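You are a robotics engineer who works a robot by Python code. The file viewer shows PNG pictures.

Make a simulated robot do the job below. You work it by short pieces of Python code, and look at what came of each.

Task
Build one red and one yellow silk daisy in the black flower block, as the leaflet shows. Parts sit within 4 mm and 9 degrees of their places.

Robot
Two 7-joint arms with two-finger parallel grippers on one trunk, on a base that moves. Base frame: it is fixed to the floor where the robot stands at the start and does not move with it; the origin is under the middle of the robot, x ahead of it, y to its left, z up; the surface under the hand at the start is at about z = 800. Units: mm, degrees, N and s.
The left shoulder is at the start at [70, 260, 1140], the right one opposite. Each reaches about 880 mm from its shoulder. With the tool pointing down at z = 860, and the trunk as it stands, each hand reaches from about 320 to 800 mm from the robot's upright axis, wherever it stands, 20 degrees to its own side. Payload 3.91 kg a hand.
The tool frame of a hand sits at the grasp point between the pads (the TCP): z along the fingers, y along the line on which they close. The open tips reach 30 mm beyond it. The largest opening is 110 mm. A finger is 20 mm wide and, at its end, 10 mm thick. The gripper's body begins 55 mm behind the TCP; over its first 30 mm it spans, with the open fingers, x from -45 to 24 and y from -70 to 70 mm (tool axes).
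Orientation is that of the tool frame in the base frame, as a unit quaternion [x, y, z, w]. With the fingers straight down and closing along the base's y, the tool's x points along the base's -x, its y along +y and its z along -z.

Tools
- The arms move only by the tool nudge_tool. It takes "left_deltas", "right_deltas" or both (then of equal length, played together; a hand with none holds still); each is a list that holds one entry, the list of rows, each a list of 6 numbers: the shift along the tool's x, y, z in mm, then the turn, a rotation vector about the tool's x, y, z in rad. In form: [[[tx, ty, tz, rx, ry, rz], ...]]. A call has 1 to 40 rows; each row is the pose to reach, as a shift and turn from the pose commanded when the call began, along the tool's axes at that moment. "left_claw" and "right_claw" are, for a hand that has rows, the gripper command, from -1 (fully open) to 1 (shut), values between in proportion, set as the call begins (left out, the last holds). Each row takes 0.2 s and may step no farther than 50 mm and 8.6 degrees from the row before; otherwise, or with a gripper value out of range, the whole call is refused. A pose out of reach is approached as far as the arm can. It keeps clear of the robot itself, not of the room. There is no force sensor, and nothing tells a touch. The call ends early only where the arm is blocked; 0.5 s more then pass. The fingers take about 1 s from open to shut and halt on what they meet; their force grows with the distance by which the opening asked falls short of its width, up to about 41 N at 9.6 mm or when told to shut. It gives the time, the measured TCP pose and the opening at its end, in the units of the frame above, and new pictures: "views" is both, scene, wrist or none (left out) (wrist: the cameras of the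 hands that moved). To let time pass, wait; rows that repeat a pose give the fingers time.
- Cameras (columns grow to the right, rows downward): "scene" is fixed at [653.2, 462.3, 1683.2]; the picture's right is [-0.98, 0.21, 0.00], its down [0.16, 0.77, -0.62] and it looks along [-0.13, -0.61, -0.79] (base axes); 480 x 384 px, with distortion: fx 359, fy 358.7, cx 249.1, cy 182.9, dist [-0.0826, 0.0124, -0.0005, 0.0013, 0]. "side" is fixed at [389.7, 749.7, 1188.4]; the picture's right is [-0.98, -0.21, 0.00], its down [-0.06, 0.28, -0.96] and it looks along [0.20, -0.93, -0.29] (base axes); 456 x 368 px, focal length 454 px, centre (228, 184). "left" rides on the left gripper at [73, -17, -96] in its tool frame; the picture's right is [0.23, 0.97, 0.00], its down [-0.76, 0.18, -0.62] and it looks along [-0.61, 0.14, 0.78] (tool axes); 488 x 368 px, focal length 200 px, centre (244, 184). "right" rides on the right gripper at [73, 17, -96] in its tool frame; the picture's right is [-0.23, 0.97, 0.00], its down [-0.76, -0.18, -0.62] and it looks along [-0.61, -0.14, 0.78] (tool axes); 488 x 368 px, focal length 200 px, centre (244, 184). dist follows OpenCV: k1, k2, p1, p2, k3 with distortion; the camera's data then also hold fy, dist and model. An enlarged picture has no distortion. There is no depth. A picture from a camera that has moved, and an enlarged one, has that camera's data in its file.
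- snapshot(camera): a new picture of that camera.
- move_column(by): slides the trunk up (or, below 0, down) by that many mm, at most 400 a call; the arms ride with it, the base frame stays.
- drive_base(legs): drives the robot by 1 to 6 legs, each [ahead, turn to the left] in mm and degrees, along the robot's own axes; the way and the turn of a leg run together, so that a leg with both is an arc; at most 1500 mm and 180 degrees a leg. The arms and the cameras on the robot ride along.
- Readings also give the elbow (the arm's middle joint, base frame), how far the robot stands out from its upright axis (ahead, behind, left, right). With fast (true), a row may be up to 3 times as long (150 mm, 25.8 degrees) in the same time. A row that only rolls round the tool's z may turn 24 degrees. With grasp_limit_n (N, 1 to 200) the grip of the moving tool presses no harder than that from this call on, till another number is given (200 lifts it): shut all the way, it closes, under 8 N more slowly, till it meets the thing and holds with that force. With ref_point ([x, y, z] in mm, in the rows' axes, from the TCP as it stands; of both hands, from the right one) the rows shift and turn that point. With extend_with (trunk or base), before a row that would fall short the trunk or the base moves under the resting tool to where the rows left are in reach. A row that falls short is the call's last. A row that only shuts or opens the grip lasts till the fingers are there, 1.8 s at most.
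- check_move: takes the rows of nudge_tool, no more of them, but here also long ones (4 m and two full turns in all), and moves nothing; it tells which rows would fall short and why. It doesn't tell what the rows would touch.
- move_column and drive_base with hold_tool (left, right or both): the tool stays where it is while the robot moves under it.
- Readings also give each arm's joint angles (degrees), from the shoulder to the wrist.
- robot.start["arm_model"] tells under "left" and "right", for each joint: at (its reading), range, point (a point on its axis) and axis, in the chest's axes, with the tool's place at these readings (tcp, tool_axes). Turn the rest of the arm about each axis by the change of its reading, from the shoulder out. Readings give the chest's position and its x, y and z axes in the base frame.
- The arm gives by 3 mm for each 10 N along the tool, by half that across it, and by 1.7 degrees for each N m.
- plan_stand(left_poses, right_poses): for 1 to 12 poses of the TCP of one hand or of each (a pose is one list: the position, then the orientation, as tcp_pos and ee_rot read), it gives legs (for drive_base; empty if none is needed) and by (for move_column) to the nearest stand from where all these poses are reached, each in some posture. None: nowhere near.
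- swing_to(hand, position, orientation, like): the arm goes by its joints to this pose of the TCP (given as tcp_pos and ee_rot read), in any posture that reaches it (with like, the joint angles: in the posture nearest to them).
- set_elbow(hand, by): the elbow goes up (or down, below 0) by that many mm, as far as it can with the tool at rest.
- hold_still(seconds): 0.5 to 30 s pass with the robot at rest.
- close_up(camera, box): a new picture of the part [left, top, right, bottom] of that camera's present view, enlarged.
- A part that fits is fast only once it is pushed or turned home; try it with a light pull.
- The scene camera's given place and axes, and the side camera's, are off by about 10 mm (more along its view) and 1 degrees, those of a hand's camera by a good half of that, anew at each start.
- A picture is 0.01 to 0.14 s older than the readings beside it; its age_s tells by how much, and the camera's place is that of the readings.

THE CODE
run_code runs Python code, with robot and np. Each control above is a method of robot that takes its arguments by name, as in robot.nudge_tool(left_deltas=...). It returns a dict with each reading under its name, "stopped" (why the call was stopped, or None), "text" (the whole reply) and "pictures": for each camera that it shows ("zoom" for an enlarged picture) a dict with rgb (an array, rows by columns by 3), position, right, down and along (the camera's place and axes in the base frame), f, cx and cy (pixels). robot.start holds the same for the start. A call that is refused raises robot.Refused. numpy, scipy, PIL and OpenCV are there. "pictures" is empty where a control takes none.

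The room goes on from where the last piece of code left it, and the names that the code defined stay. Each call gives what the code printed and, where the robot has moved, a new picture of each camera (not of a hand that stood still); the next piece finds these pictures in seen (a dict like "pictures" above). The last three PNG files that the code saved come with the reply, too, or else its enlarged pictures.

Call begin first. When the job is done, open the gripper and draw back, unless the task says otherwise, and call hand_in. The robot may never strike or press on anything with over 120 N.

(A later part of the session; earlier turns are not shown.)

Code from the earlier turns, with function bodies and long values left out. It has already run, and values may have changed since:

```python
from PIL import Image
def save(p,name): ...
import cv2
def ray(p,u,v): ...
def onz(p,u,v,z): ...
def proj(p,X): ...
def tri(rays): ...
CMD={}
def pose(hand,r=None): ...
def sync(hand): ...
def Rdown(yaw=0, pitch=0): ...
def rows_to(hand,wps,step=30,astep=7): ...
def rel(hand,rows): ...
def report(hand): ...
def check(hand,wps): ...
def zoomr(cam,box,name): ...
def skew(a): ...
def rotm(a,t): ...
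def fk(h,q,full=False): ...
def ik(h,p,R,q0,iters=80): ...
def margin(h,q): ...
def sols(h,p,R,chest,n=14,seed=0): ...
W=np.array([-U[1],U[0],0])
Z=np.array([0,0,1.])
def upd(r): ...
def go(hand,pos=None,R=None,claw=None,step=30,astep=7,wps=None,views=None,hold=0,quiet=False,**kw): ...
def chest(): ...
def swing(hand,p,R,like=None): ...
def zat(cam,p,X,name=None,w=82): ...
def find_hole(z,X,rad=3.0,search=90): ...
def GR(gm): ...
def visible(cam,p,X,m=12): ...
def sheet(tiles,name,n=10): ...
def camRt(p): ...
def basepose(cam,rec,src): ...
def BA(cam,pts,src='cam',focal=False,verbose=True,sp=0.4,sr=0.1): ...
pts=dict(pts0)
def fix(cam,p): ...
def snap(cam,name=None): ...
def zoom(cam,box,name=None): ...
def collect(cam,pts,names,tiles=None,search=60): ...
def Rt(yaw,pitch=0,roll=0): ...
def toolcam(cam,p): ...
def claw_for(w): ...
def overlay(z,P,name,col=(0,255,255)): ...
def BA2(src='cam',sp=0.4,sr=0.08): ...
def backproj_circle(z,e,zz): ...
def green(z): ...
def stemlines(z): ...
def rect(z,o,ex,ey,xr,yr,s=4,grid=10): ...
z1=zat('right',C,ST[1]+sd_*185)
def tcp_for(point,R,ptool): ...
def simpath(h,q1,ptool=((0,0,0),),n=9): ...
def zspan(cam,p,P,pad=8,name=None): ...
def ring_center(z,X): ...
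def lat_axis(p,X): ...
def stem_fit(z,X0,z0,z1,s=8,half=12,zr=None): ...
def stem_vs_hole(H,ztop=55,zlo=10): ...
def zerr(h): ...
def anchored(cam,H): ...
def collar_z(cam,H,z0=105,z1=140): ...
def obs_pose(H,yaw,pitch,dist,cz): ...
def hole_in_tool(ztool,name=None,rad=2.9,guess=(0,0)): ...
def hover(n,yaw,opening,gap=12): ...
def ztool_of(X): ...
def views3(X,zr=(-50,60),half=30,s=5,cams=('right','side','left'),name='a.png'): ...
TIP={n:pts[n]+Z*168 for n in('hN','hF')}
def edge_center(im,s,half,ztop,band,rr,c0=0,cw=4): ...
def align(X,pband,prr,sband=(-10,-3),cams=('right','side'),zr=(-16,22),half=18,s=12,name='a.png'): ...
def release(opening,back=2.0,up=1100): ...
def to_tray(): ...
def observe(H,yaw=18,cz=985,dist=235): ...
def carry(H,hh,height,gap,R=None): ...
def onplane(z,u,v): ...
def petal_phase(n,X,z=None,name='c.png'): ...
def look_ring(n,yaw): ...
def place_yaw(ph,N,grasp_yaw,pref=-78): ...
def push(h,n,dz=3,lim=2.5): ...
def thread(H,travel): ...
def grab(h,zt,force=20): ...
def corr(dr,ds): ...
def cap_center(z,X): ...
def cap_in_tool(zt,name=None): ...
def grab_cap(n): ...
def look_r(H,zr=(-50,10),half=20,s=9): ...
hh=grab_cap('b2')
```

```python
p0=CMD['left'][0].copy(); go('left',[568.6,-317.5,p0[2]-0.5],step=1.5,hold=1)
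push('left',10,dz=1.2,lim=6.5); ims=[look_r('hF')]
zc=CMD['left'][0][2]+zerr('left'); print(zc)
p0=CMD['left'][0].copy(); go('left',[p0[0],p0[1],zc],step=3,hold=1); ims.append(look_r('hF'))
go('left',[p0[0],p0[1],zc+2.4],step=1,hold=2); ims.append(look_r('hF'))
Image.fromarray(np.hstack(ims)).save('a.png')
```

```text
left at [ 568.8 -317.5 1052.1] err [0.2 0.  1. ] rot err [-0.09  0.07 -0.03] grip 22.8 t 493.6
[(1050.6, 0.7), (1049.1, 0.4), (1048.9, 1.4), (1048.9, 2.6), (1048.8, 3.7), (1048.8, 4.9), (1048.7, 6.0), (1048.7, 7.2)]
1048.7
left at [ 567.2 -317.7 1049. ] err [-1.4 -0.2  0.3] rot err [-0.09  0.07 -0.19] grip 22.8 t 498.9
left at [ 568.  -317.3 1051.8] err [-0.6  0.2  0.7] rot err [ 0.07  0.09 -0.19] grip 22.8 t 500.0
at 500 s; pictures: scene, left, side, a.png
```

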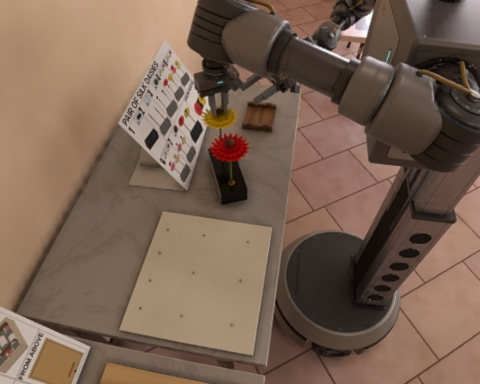

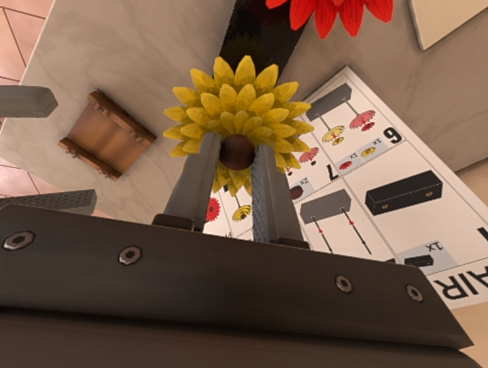

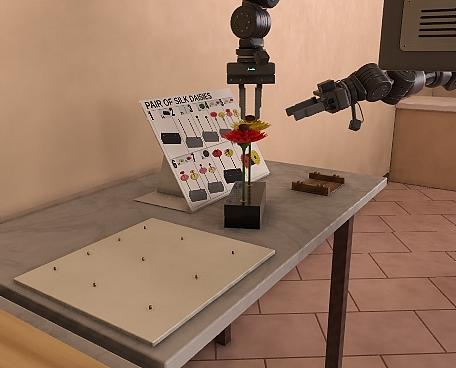

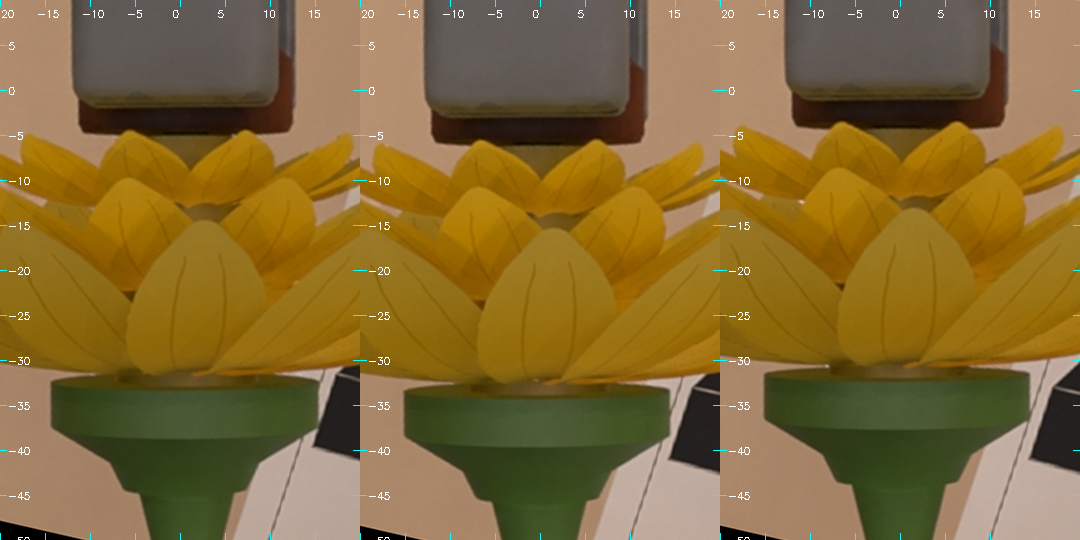

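```python
go('left',[p0[0],p0[1],zc-3],step=1.5,hold=1)
go('left',[p0[0],p0[1],zc-0.2],step=3,hold=1)
release(31,0,up=1110)
zs=views3(TIP['hF'],zr=(-55,15),half=35,s=7,cams=('right','side'),name='c.png')
go('left',[572,-270,1150],Rdown(-86,10),claw=-1,hold=2)
p=snap('left')
bx=(pts['hF']-pts['hN']); bx[2]=0; bx/=np.linalg.norm(bx); by=np.cross(Z,bx); mid=(TIP['hN']+TIP['hF'])/2
z=zspan('left',p,[mid+bx*a+by*b_-Z*12 for a in(-120,120) for b_ in(-60,60)],pad=0)
Image.fromarray(rect(z,mid-Z*12,bx,by,(-125,125),(-65,65),4,10)).save('a.png')
```

```text
left at [ 567.7 -318.1 1048.9] err [-0.9 -0.6  3.2] rot err [ 0.    0.   -0.19] grip 22.8 t 501.2
left at [ 567.9 -317.7 1049. ] err [-0.7 -0.2  0.5] rot err [ 0.    0.   -0.19] grip 22.8 t 501.7
left at [ 568.3 -318.1 1048.3] err [-0.3 -0.6 -0.2] rot err [ 0.    0.   -0.19] grip 30.7 t 503.8
left at [ 567.6 -317.7 1110.4] err [-1.  -0.2  0.4] rot err [ 0.    0.   -0.19] grip 30.7 t 505.5
left at [ 571.6 -271.3 1150. ] err [-0.4 -1.3  0. ] rot err [0.09 0.03 0.07] grip 109.9 t 506.9
at 507 s; pictures: scene, left, side, c.png, a.png
```

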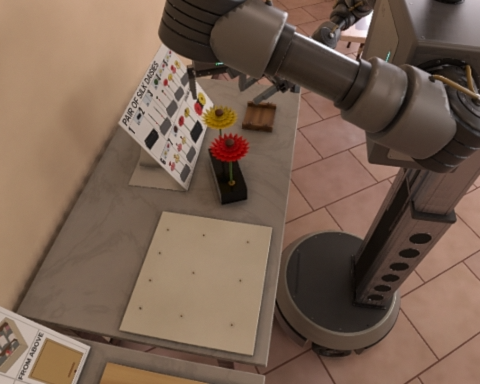

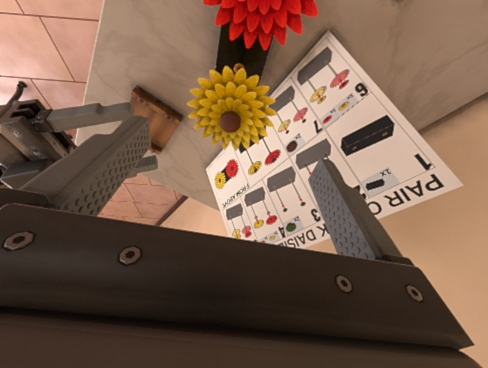

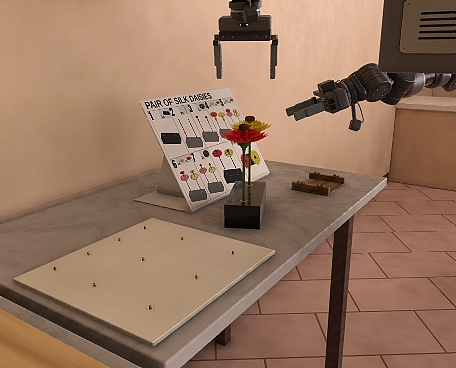

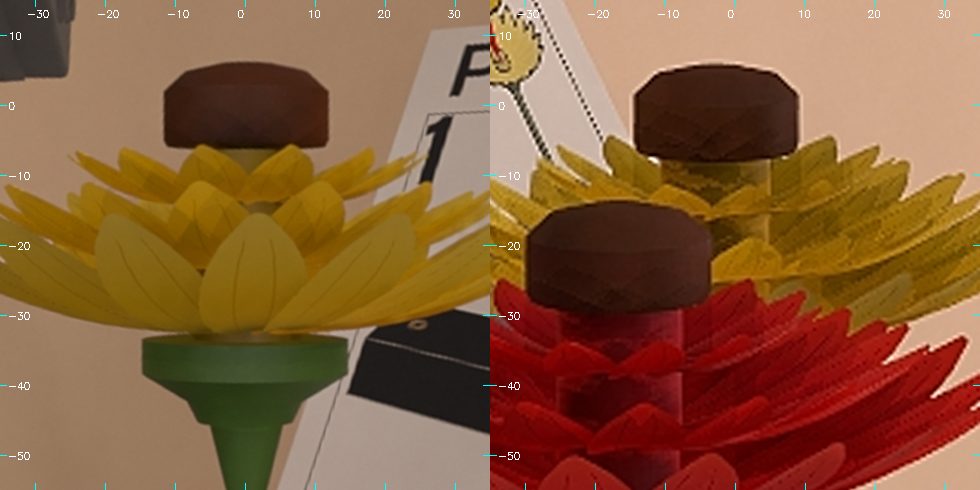

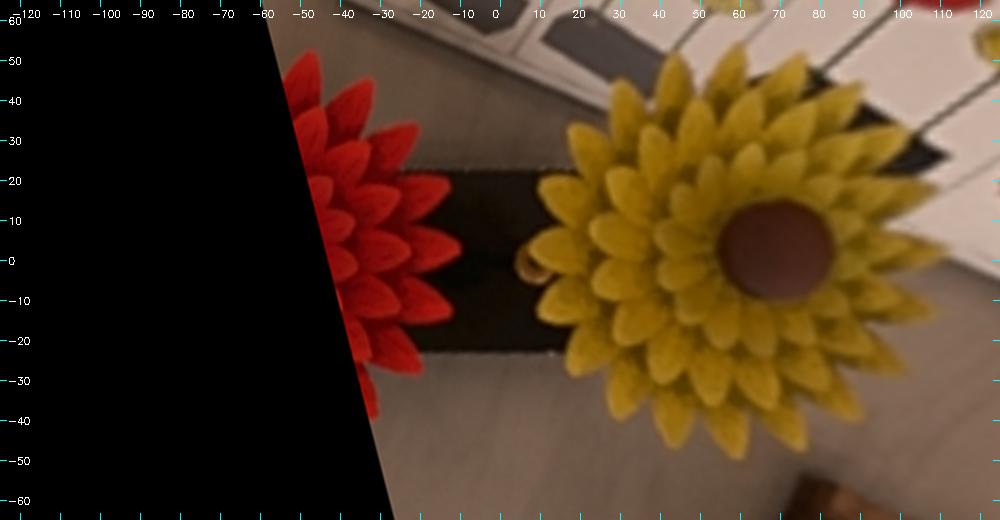

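```python
go('left',[575,-170,1160],Rdown(-86,0),hold=2)
p=snap('left'); z=zspan('left',p,[mid+bx*a+by*b_-Z*12 for a in(-120,120) for b_ in(-60,60)],pad=0)
Image.fromarray(rect(z,mid-Z*12,bx,by,(-125,125),(-65,65),4,10)).save('b.png')
go('left',wps=[([610,20,1120],Rdown(-90,15)),([625,-10,975],Rdown(-102,50))],hold=2)
go('right',[440,-290,975],Rdown(12,58),claw=-1,hold=2)
def lean_report():
    ims=[]
    for H in('hN','hF'):
        A=[];tt=[];bb=[]
        for cam in('right','left'):
            X=pts[H]; p,sh=anchored(cam,X); z=zspan(cam,p,[X,X+Z*180],pad=4); z['position']=z['position']+sh
            ex,f,out=stem_fit(z,X,8,105,half=8)
            print(H,cam,'ex',ex[:2].round(2),'shift',sh.round(1),'off %.2f lean %.2f deg; at top %.1f mm'%(f[0],np.degrees(f[1]),f[0]+170*f[1]))
            A.append(ex[:2]);tt.append(f[0]+170*f[1]); im=rect(z,X,ex,Z,(-30,30),(-10,185),3.5,10); cv2.line(im,(105,0),(105,im.shape[0]),(255,0,255),1); ims.append(im)
        print(H,'top offset xy',np.linalg.solve(A,tt).round(1))
    Image.fromarray(np.hstack(ims)).save('a.png')
lean_report()
```

```text
left at [ 575.8 -169.6 1160.4] err [0.8 0.4 0.4] rot err [-0.08  0.08  0.13] grip 109.9 t 508.7
left at [625.2 -11.3 976.5] err [ 0.2 -1.3  1.5] rot err [ 0.21 -0.14  0.23] grip 109.9 t 512.1
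right at [ 439.4 -289.5  974.9] err [-0.6  0.5 -0.1] rot err [0.15 0.04 0.03] grip 109.9 t 513.7
hN right ex [ 0.4  -0.92] shift [-0.4 -0.8 -1.6] off -0.28 lean -0.15 deg; at top -0.7 mm
hN left ex [-0.97  0.26] shift [-0.9 -0.   0.6] off -0.12 lean -0.17 deg; at top -0.6 mm
hN top offset xy [1.  1.2]
hF right ex [-0.09 -1.  ] shift [-0.8 -1.3 -1.6] off -0.16 lean -0.20 deg; at top -0.7 mm
hF left ex [-0.99  0.16] shift [-1.   0.1  0.4] off -0.37 lean -0.12 deg; at top -0.7 mm
hF top offset xy [0.8 0.7]
at 514 s; pictures: scene, right, left, side, b.png, a.png
```

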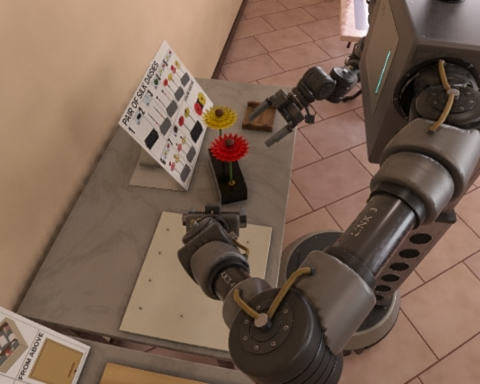

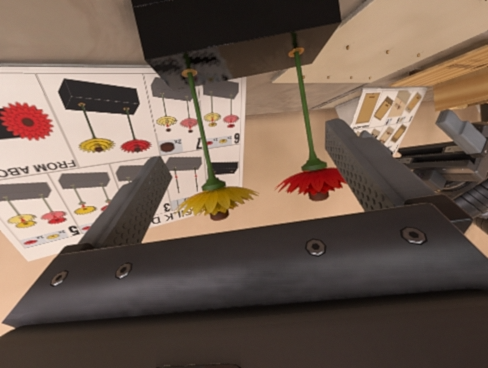

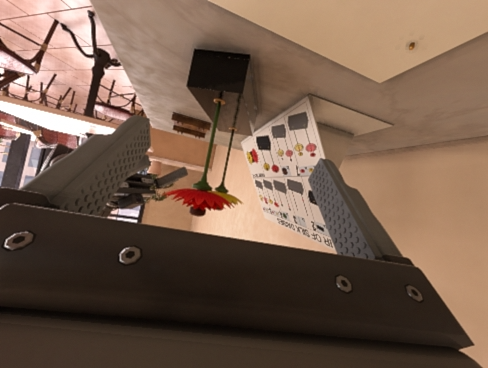

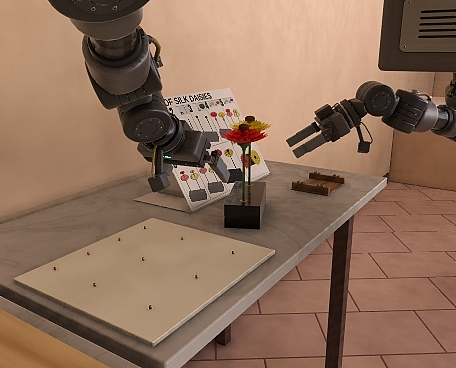

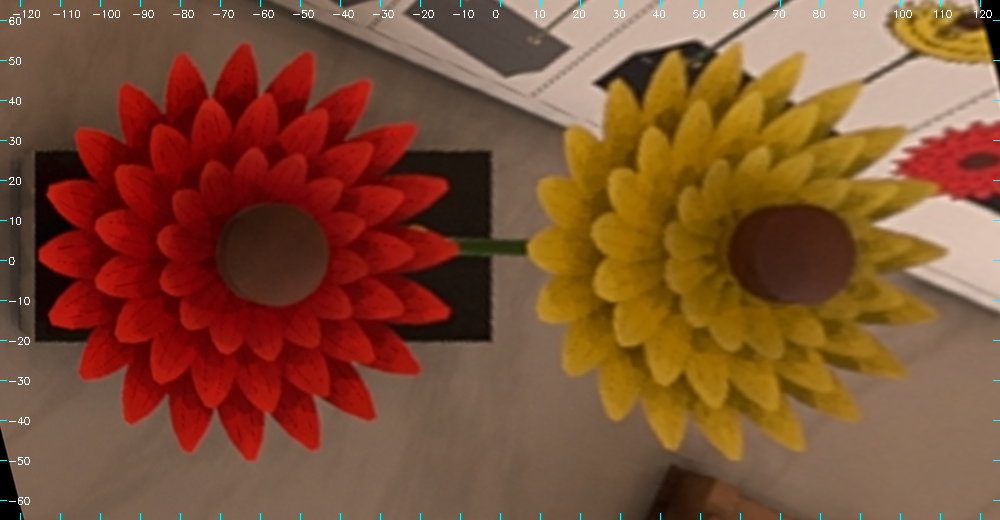

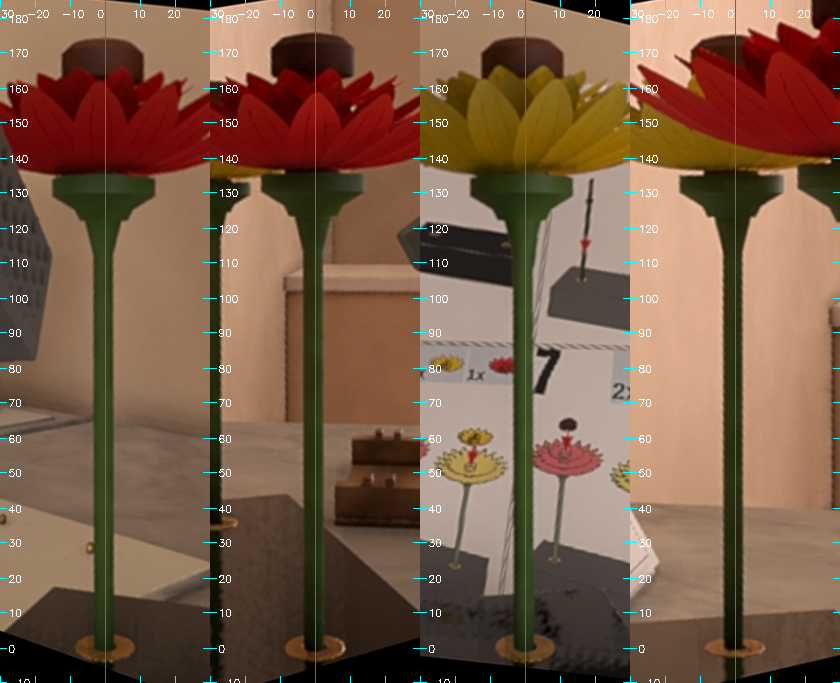

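```python
z0=zoom('side',[200,105,300,235])
go('left',wps=[([620,60,1020],Rdown(-95,35)),([600,180,1150],Rdown(-70,10))],claw=-1,hold=1)
go('right',wps=[([425,-330,990],Rdown(12,58)),([410,-500,1080],Rdown(10,60))],claw=-1,hold=1)
upd(robot.hold_still(seconds=5))
z1=zoom('side',[200,105,300,235])
Image.fromarray(np.hstack([z0['rgb'],z1['rgb']])).save('a.png')
zoom('scene',[170,80,300,215],'b.png')
```

```text
left at [ 600.   181.2 1150.9] err [0.  1.2 0.9] rot err [ 0.12 -0.03  0.04] grip 109.9 t 516.3
STOPPED None [('right hand out of reach, approached as far as the arm can', 'row 5 (row 5: joint 4 at its end (1 is at the shoulder); short by 28.0 mm and 0.0 degrees)')]
right at [ 420.5 -378.5 1014.4] err [ 10.5 121.5 -65.6] rot err [-0.36  1.63  1.4 ] grip 109.9 t 517.9
Traceback (most recent call last):
  File "code91", line 4, in <module>
    go('right',wps=[([425,-330,990],Rdown(12,58)),([410,-500,1080],Rdown(10,60))],claw=-1,hold=1)
    ~~^^^^^^^^^^^^^^^^^^^^^^^^^^^^^^^^^^^^^^^^^^^^^^^^^^^^^^^^^^^^^^^^^^^^^^^^^^^^^^^^^^^^^^^^^^^
  File "code9", line 19, in go
    print('STOPPED',r['stopped'],[(k,r[k]) for k in odd]); report(hand); sync(hand); raise RuntimeError('stopped')
                                                                                     ^^^^^^^^^^^^^^^^^^^^^^^^^^^^^
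RuntimeError: stopped
at 518 s; pictures: scene, right, left, side, 1046_zoom.png
```

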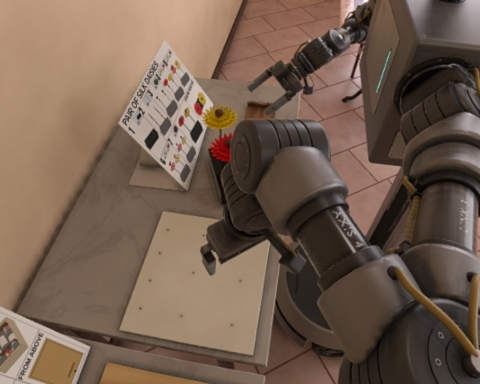

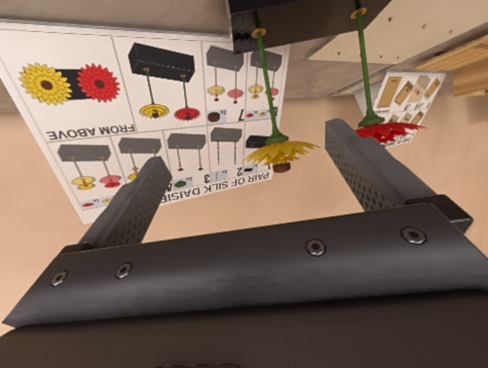

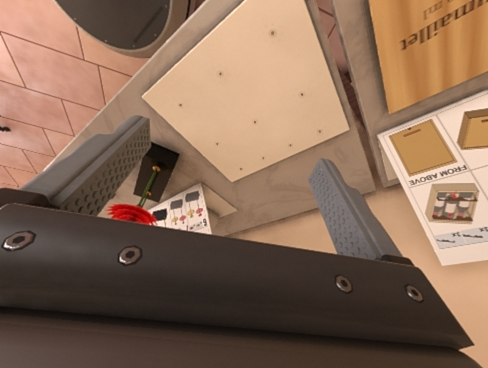

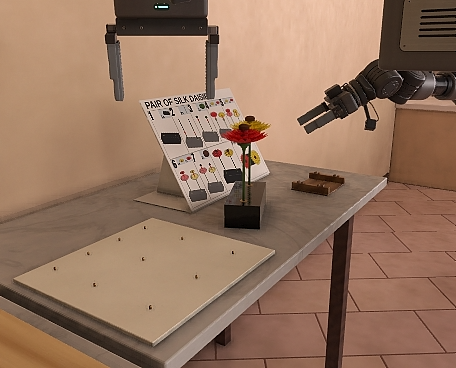

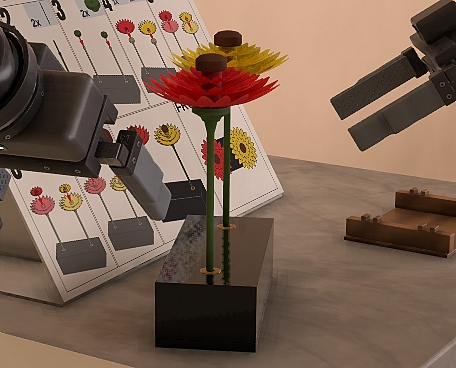

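```python
try: go('right',[425,-540,1010],Rdown(15,60),hold=1)
except RuntimeError: pass
upd(robot.hold_still(seconds=5))
z1=zoom('side',[200,105,300,235])
Image.fromarray(np.hstack([z0['rgb'],z1['rgb']])).save('a.png')
p=snap('right'); z=zspan('right',p,[pts['hN']-Z*50,pts['hF']-Z*50,TIP['hN']+Z*20+W*60,TIP['hF']+Z*20-W*60],pad=10); Image.fromarray(z['rgb'][::-1,::-1]).save('b.png')
```

```text
right at [ 424.7 -542.4 1008.9] err [-0.3 -2.4 -1.1] rot err [ 0.37 -0.27  0.06] grip 109.9 t 519.5
at 525 s; pictures: scene, right, side, a.png, b.png
```

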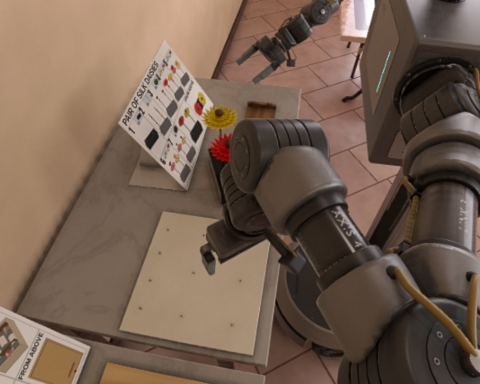

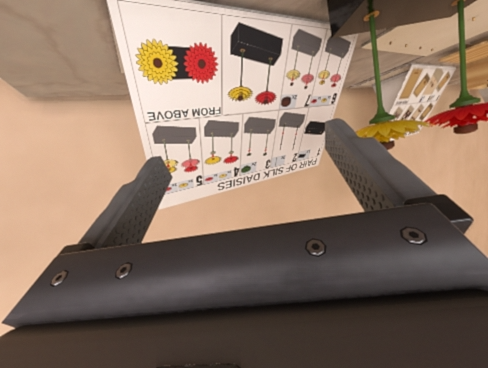

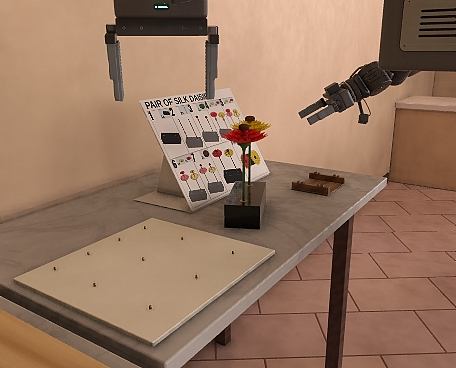

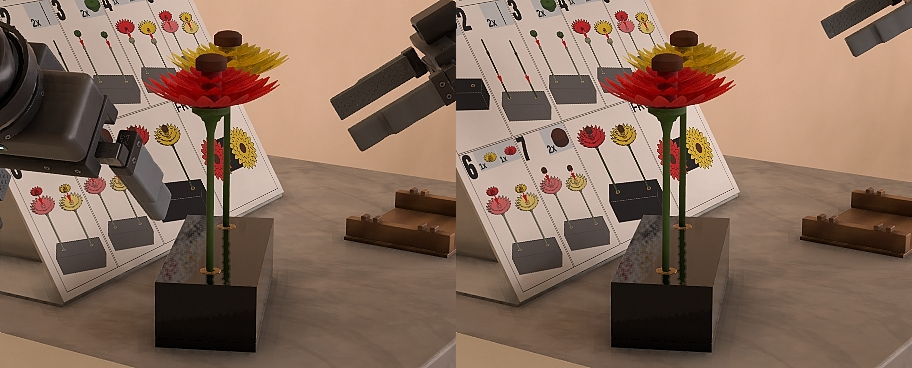

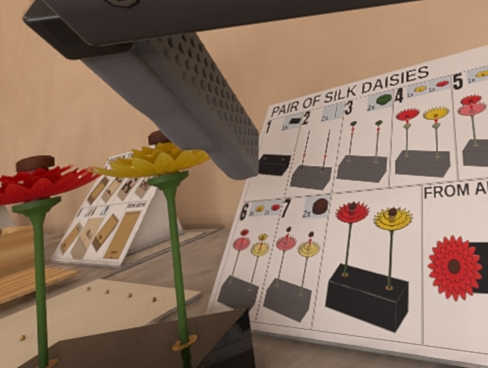

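Request:
hand_in()

```text
Handed in.
```

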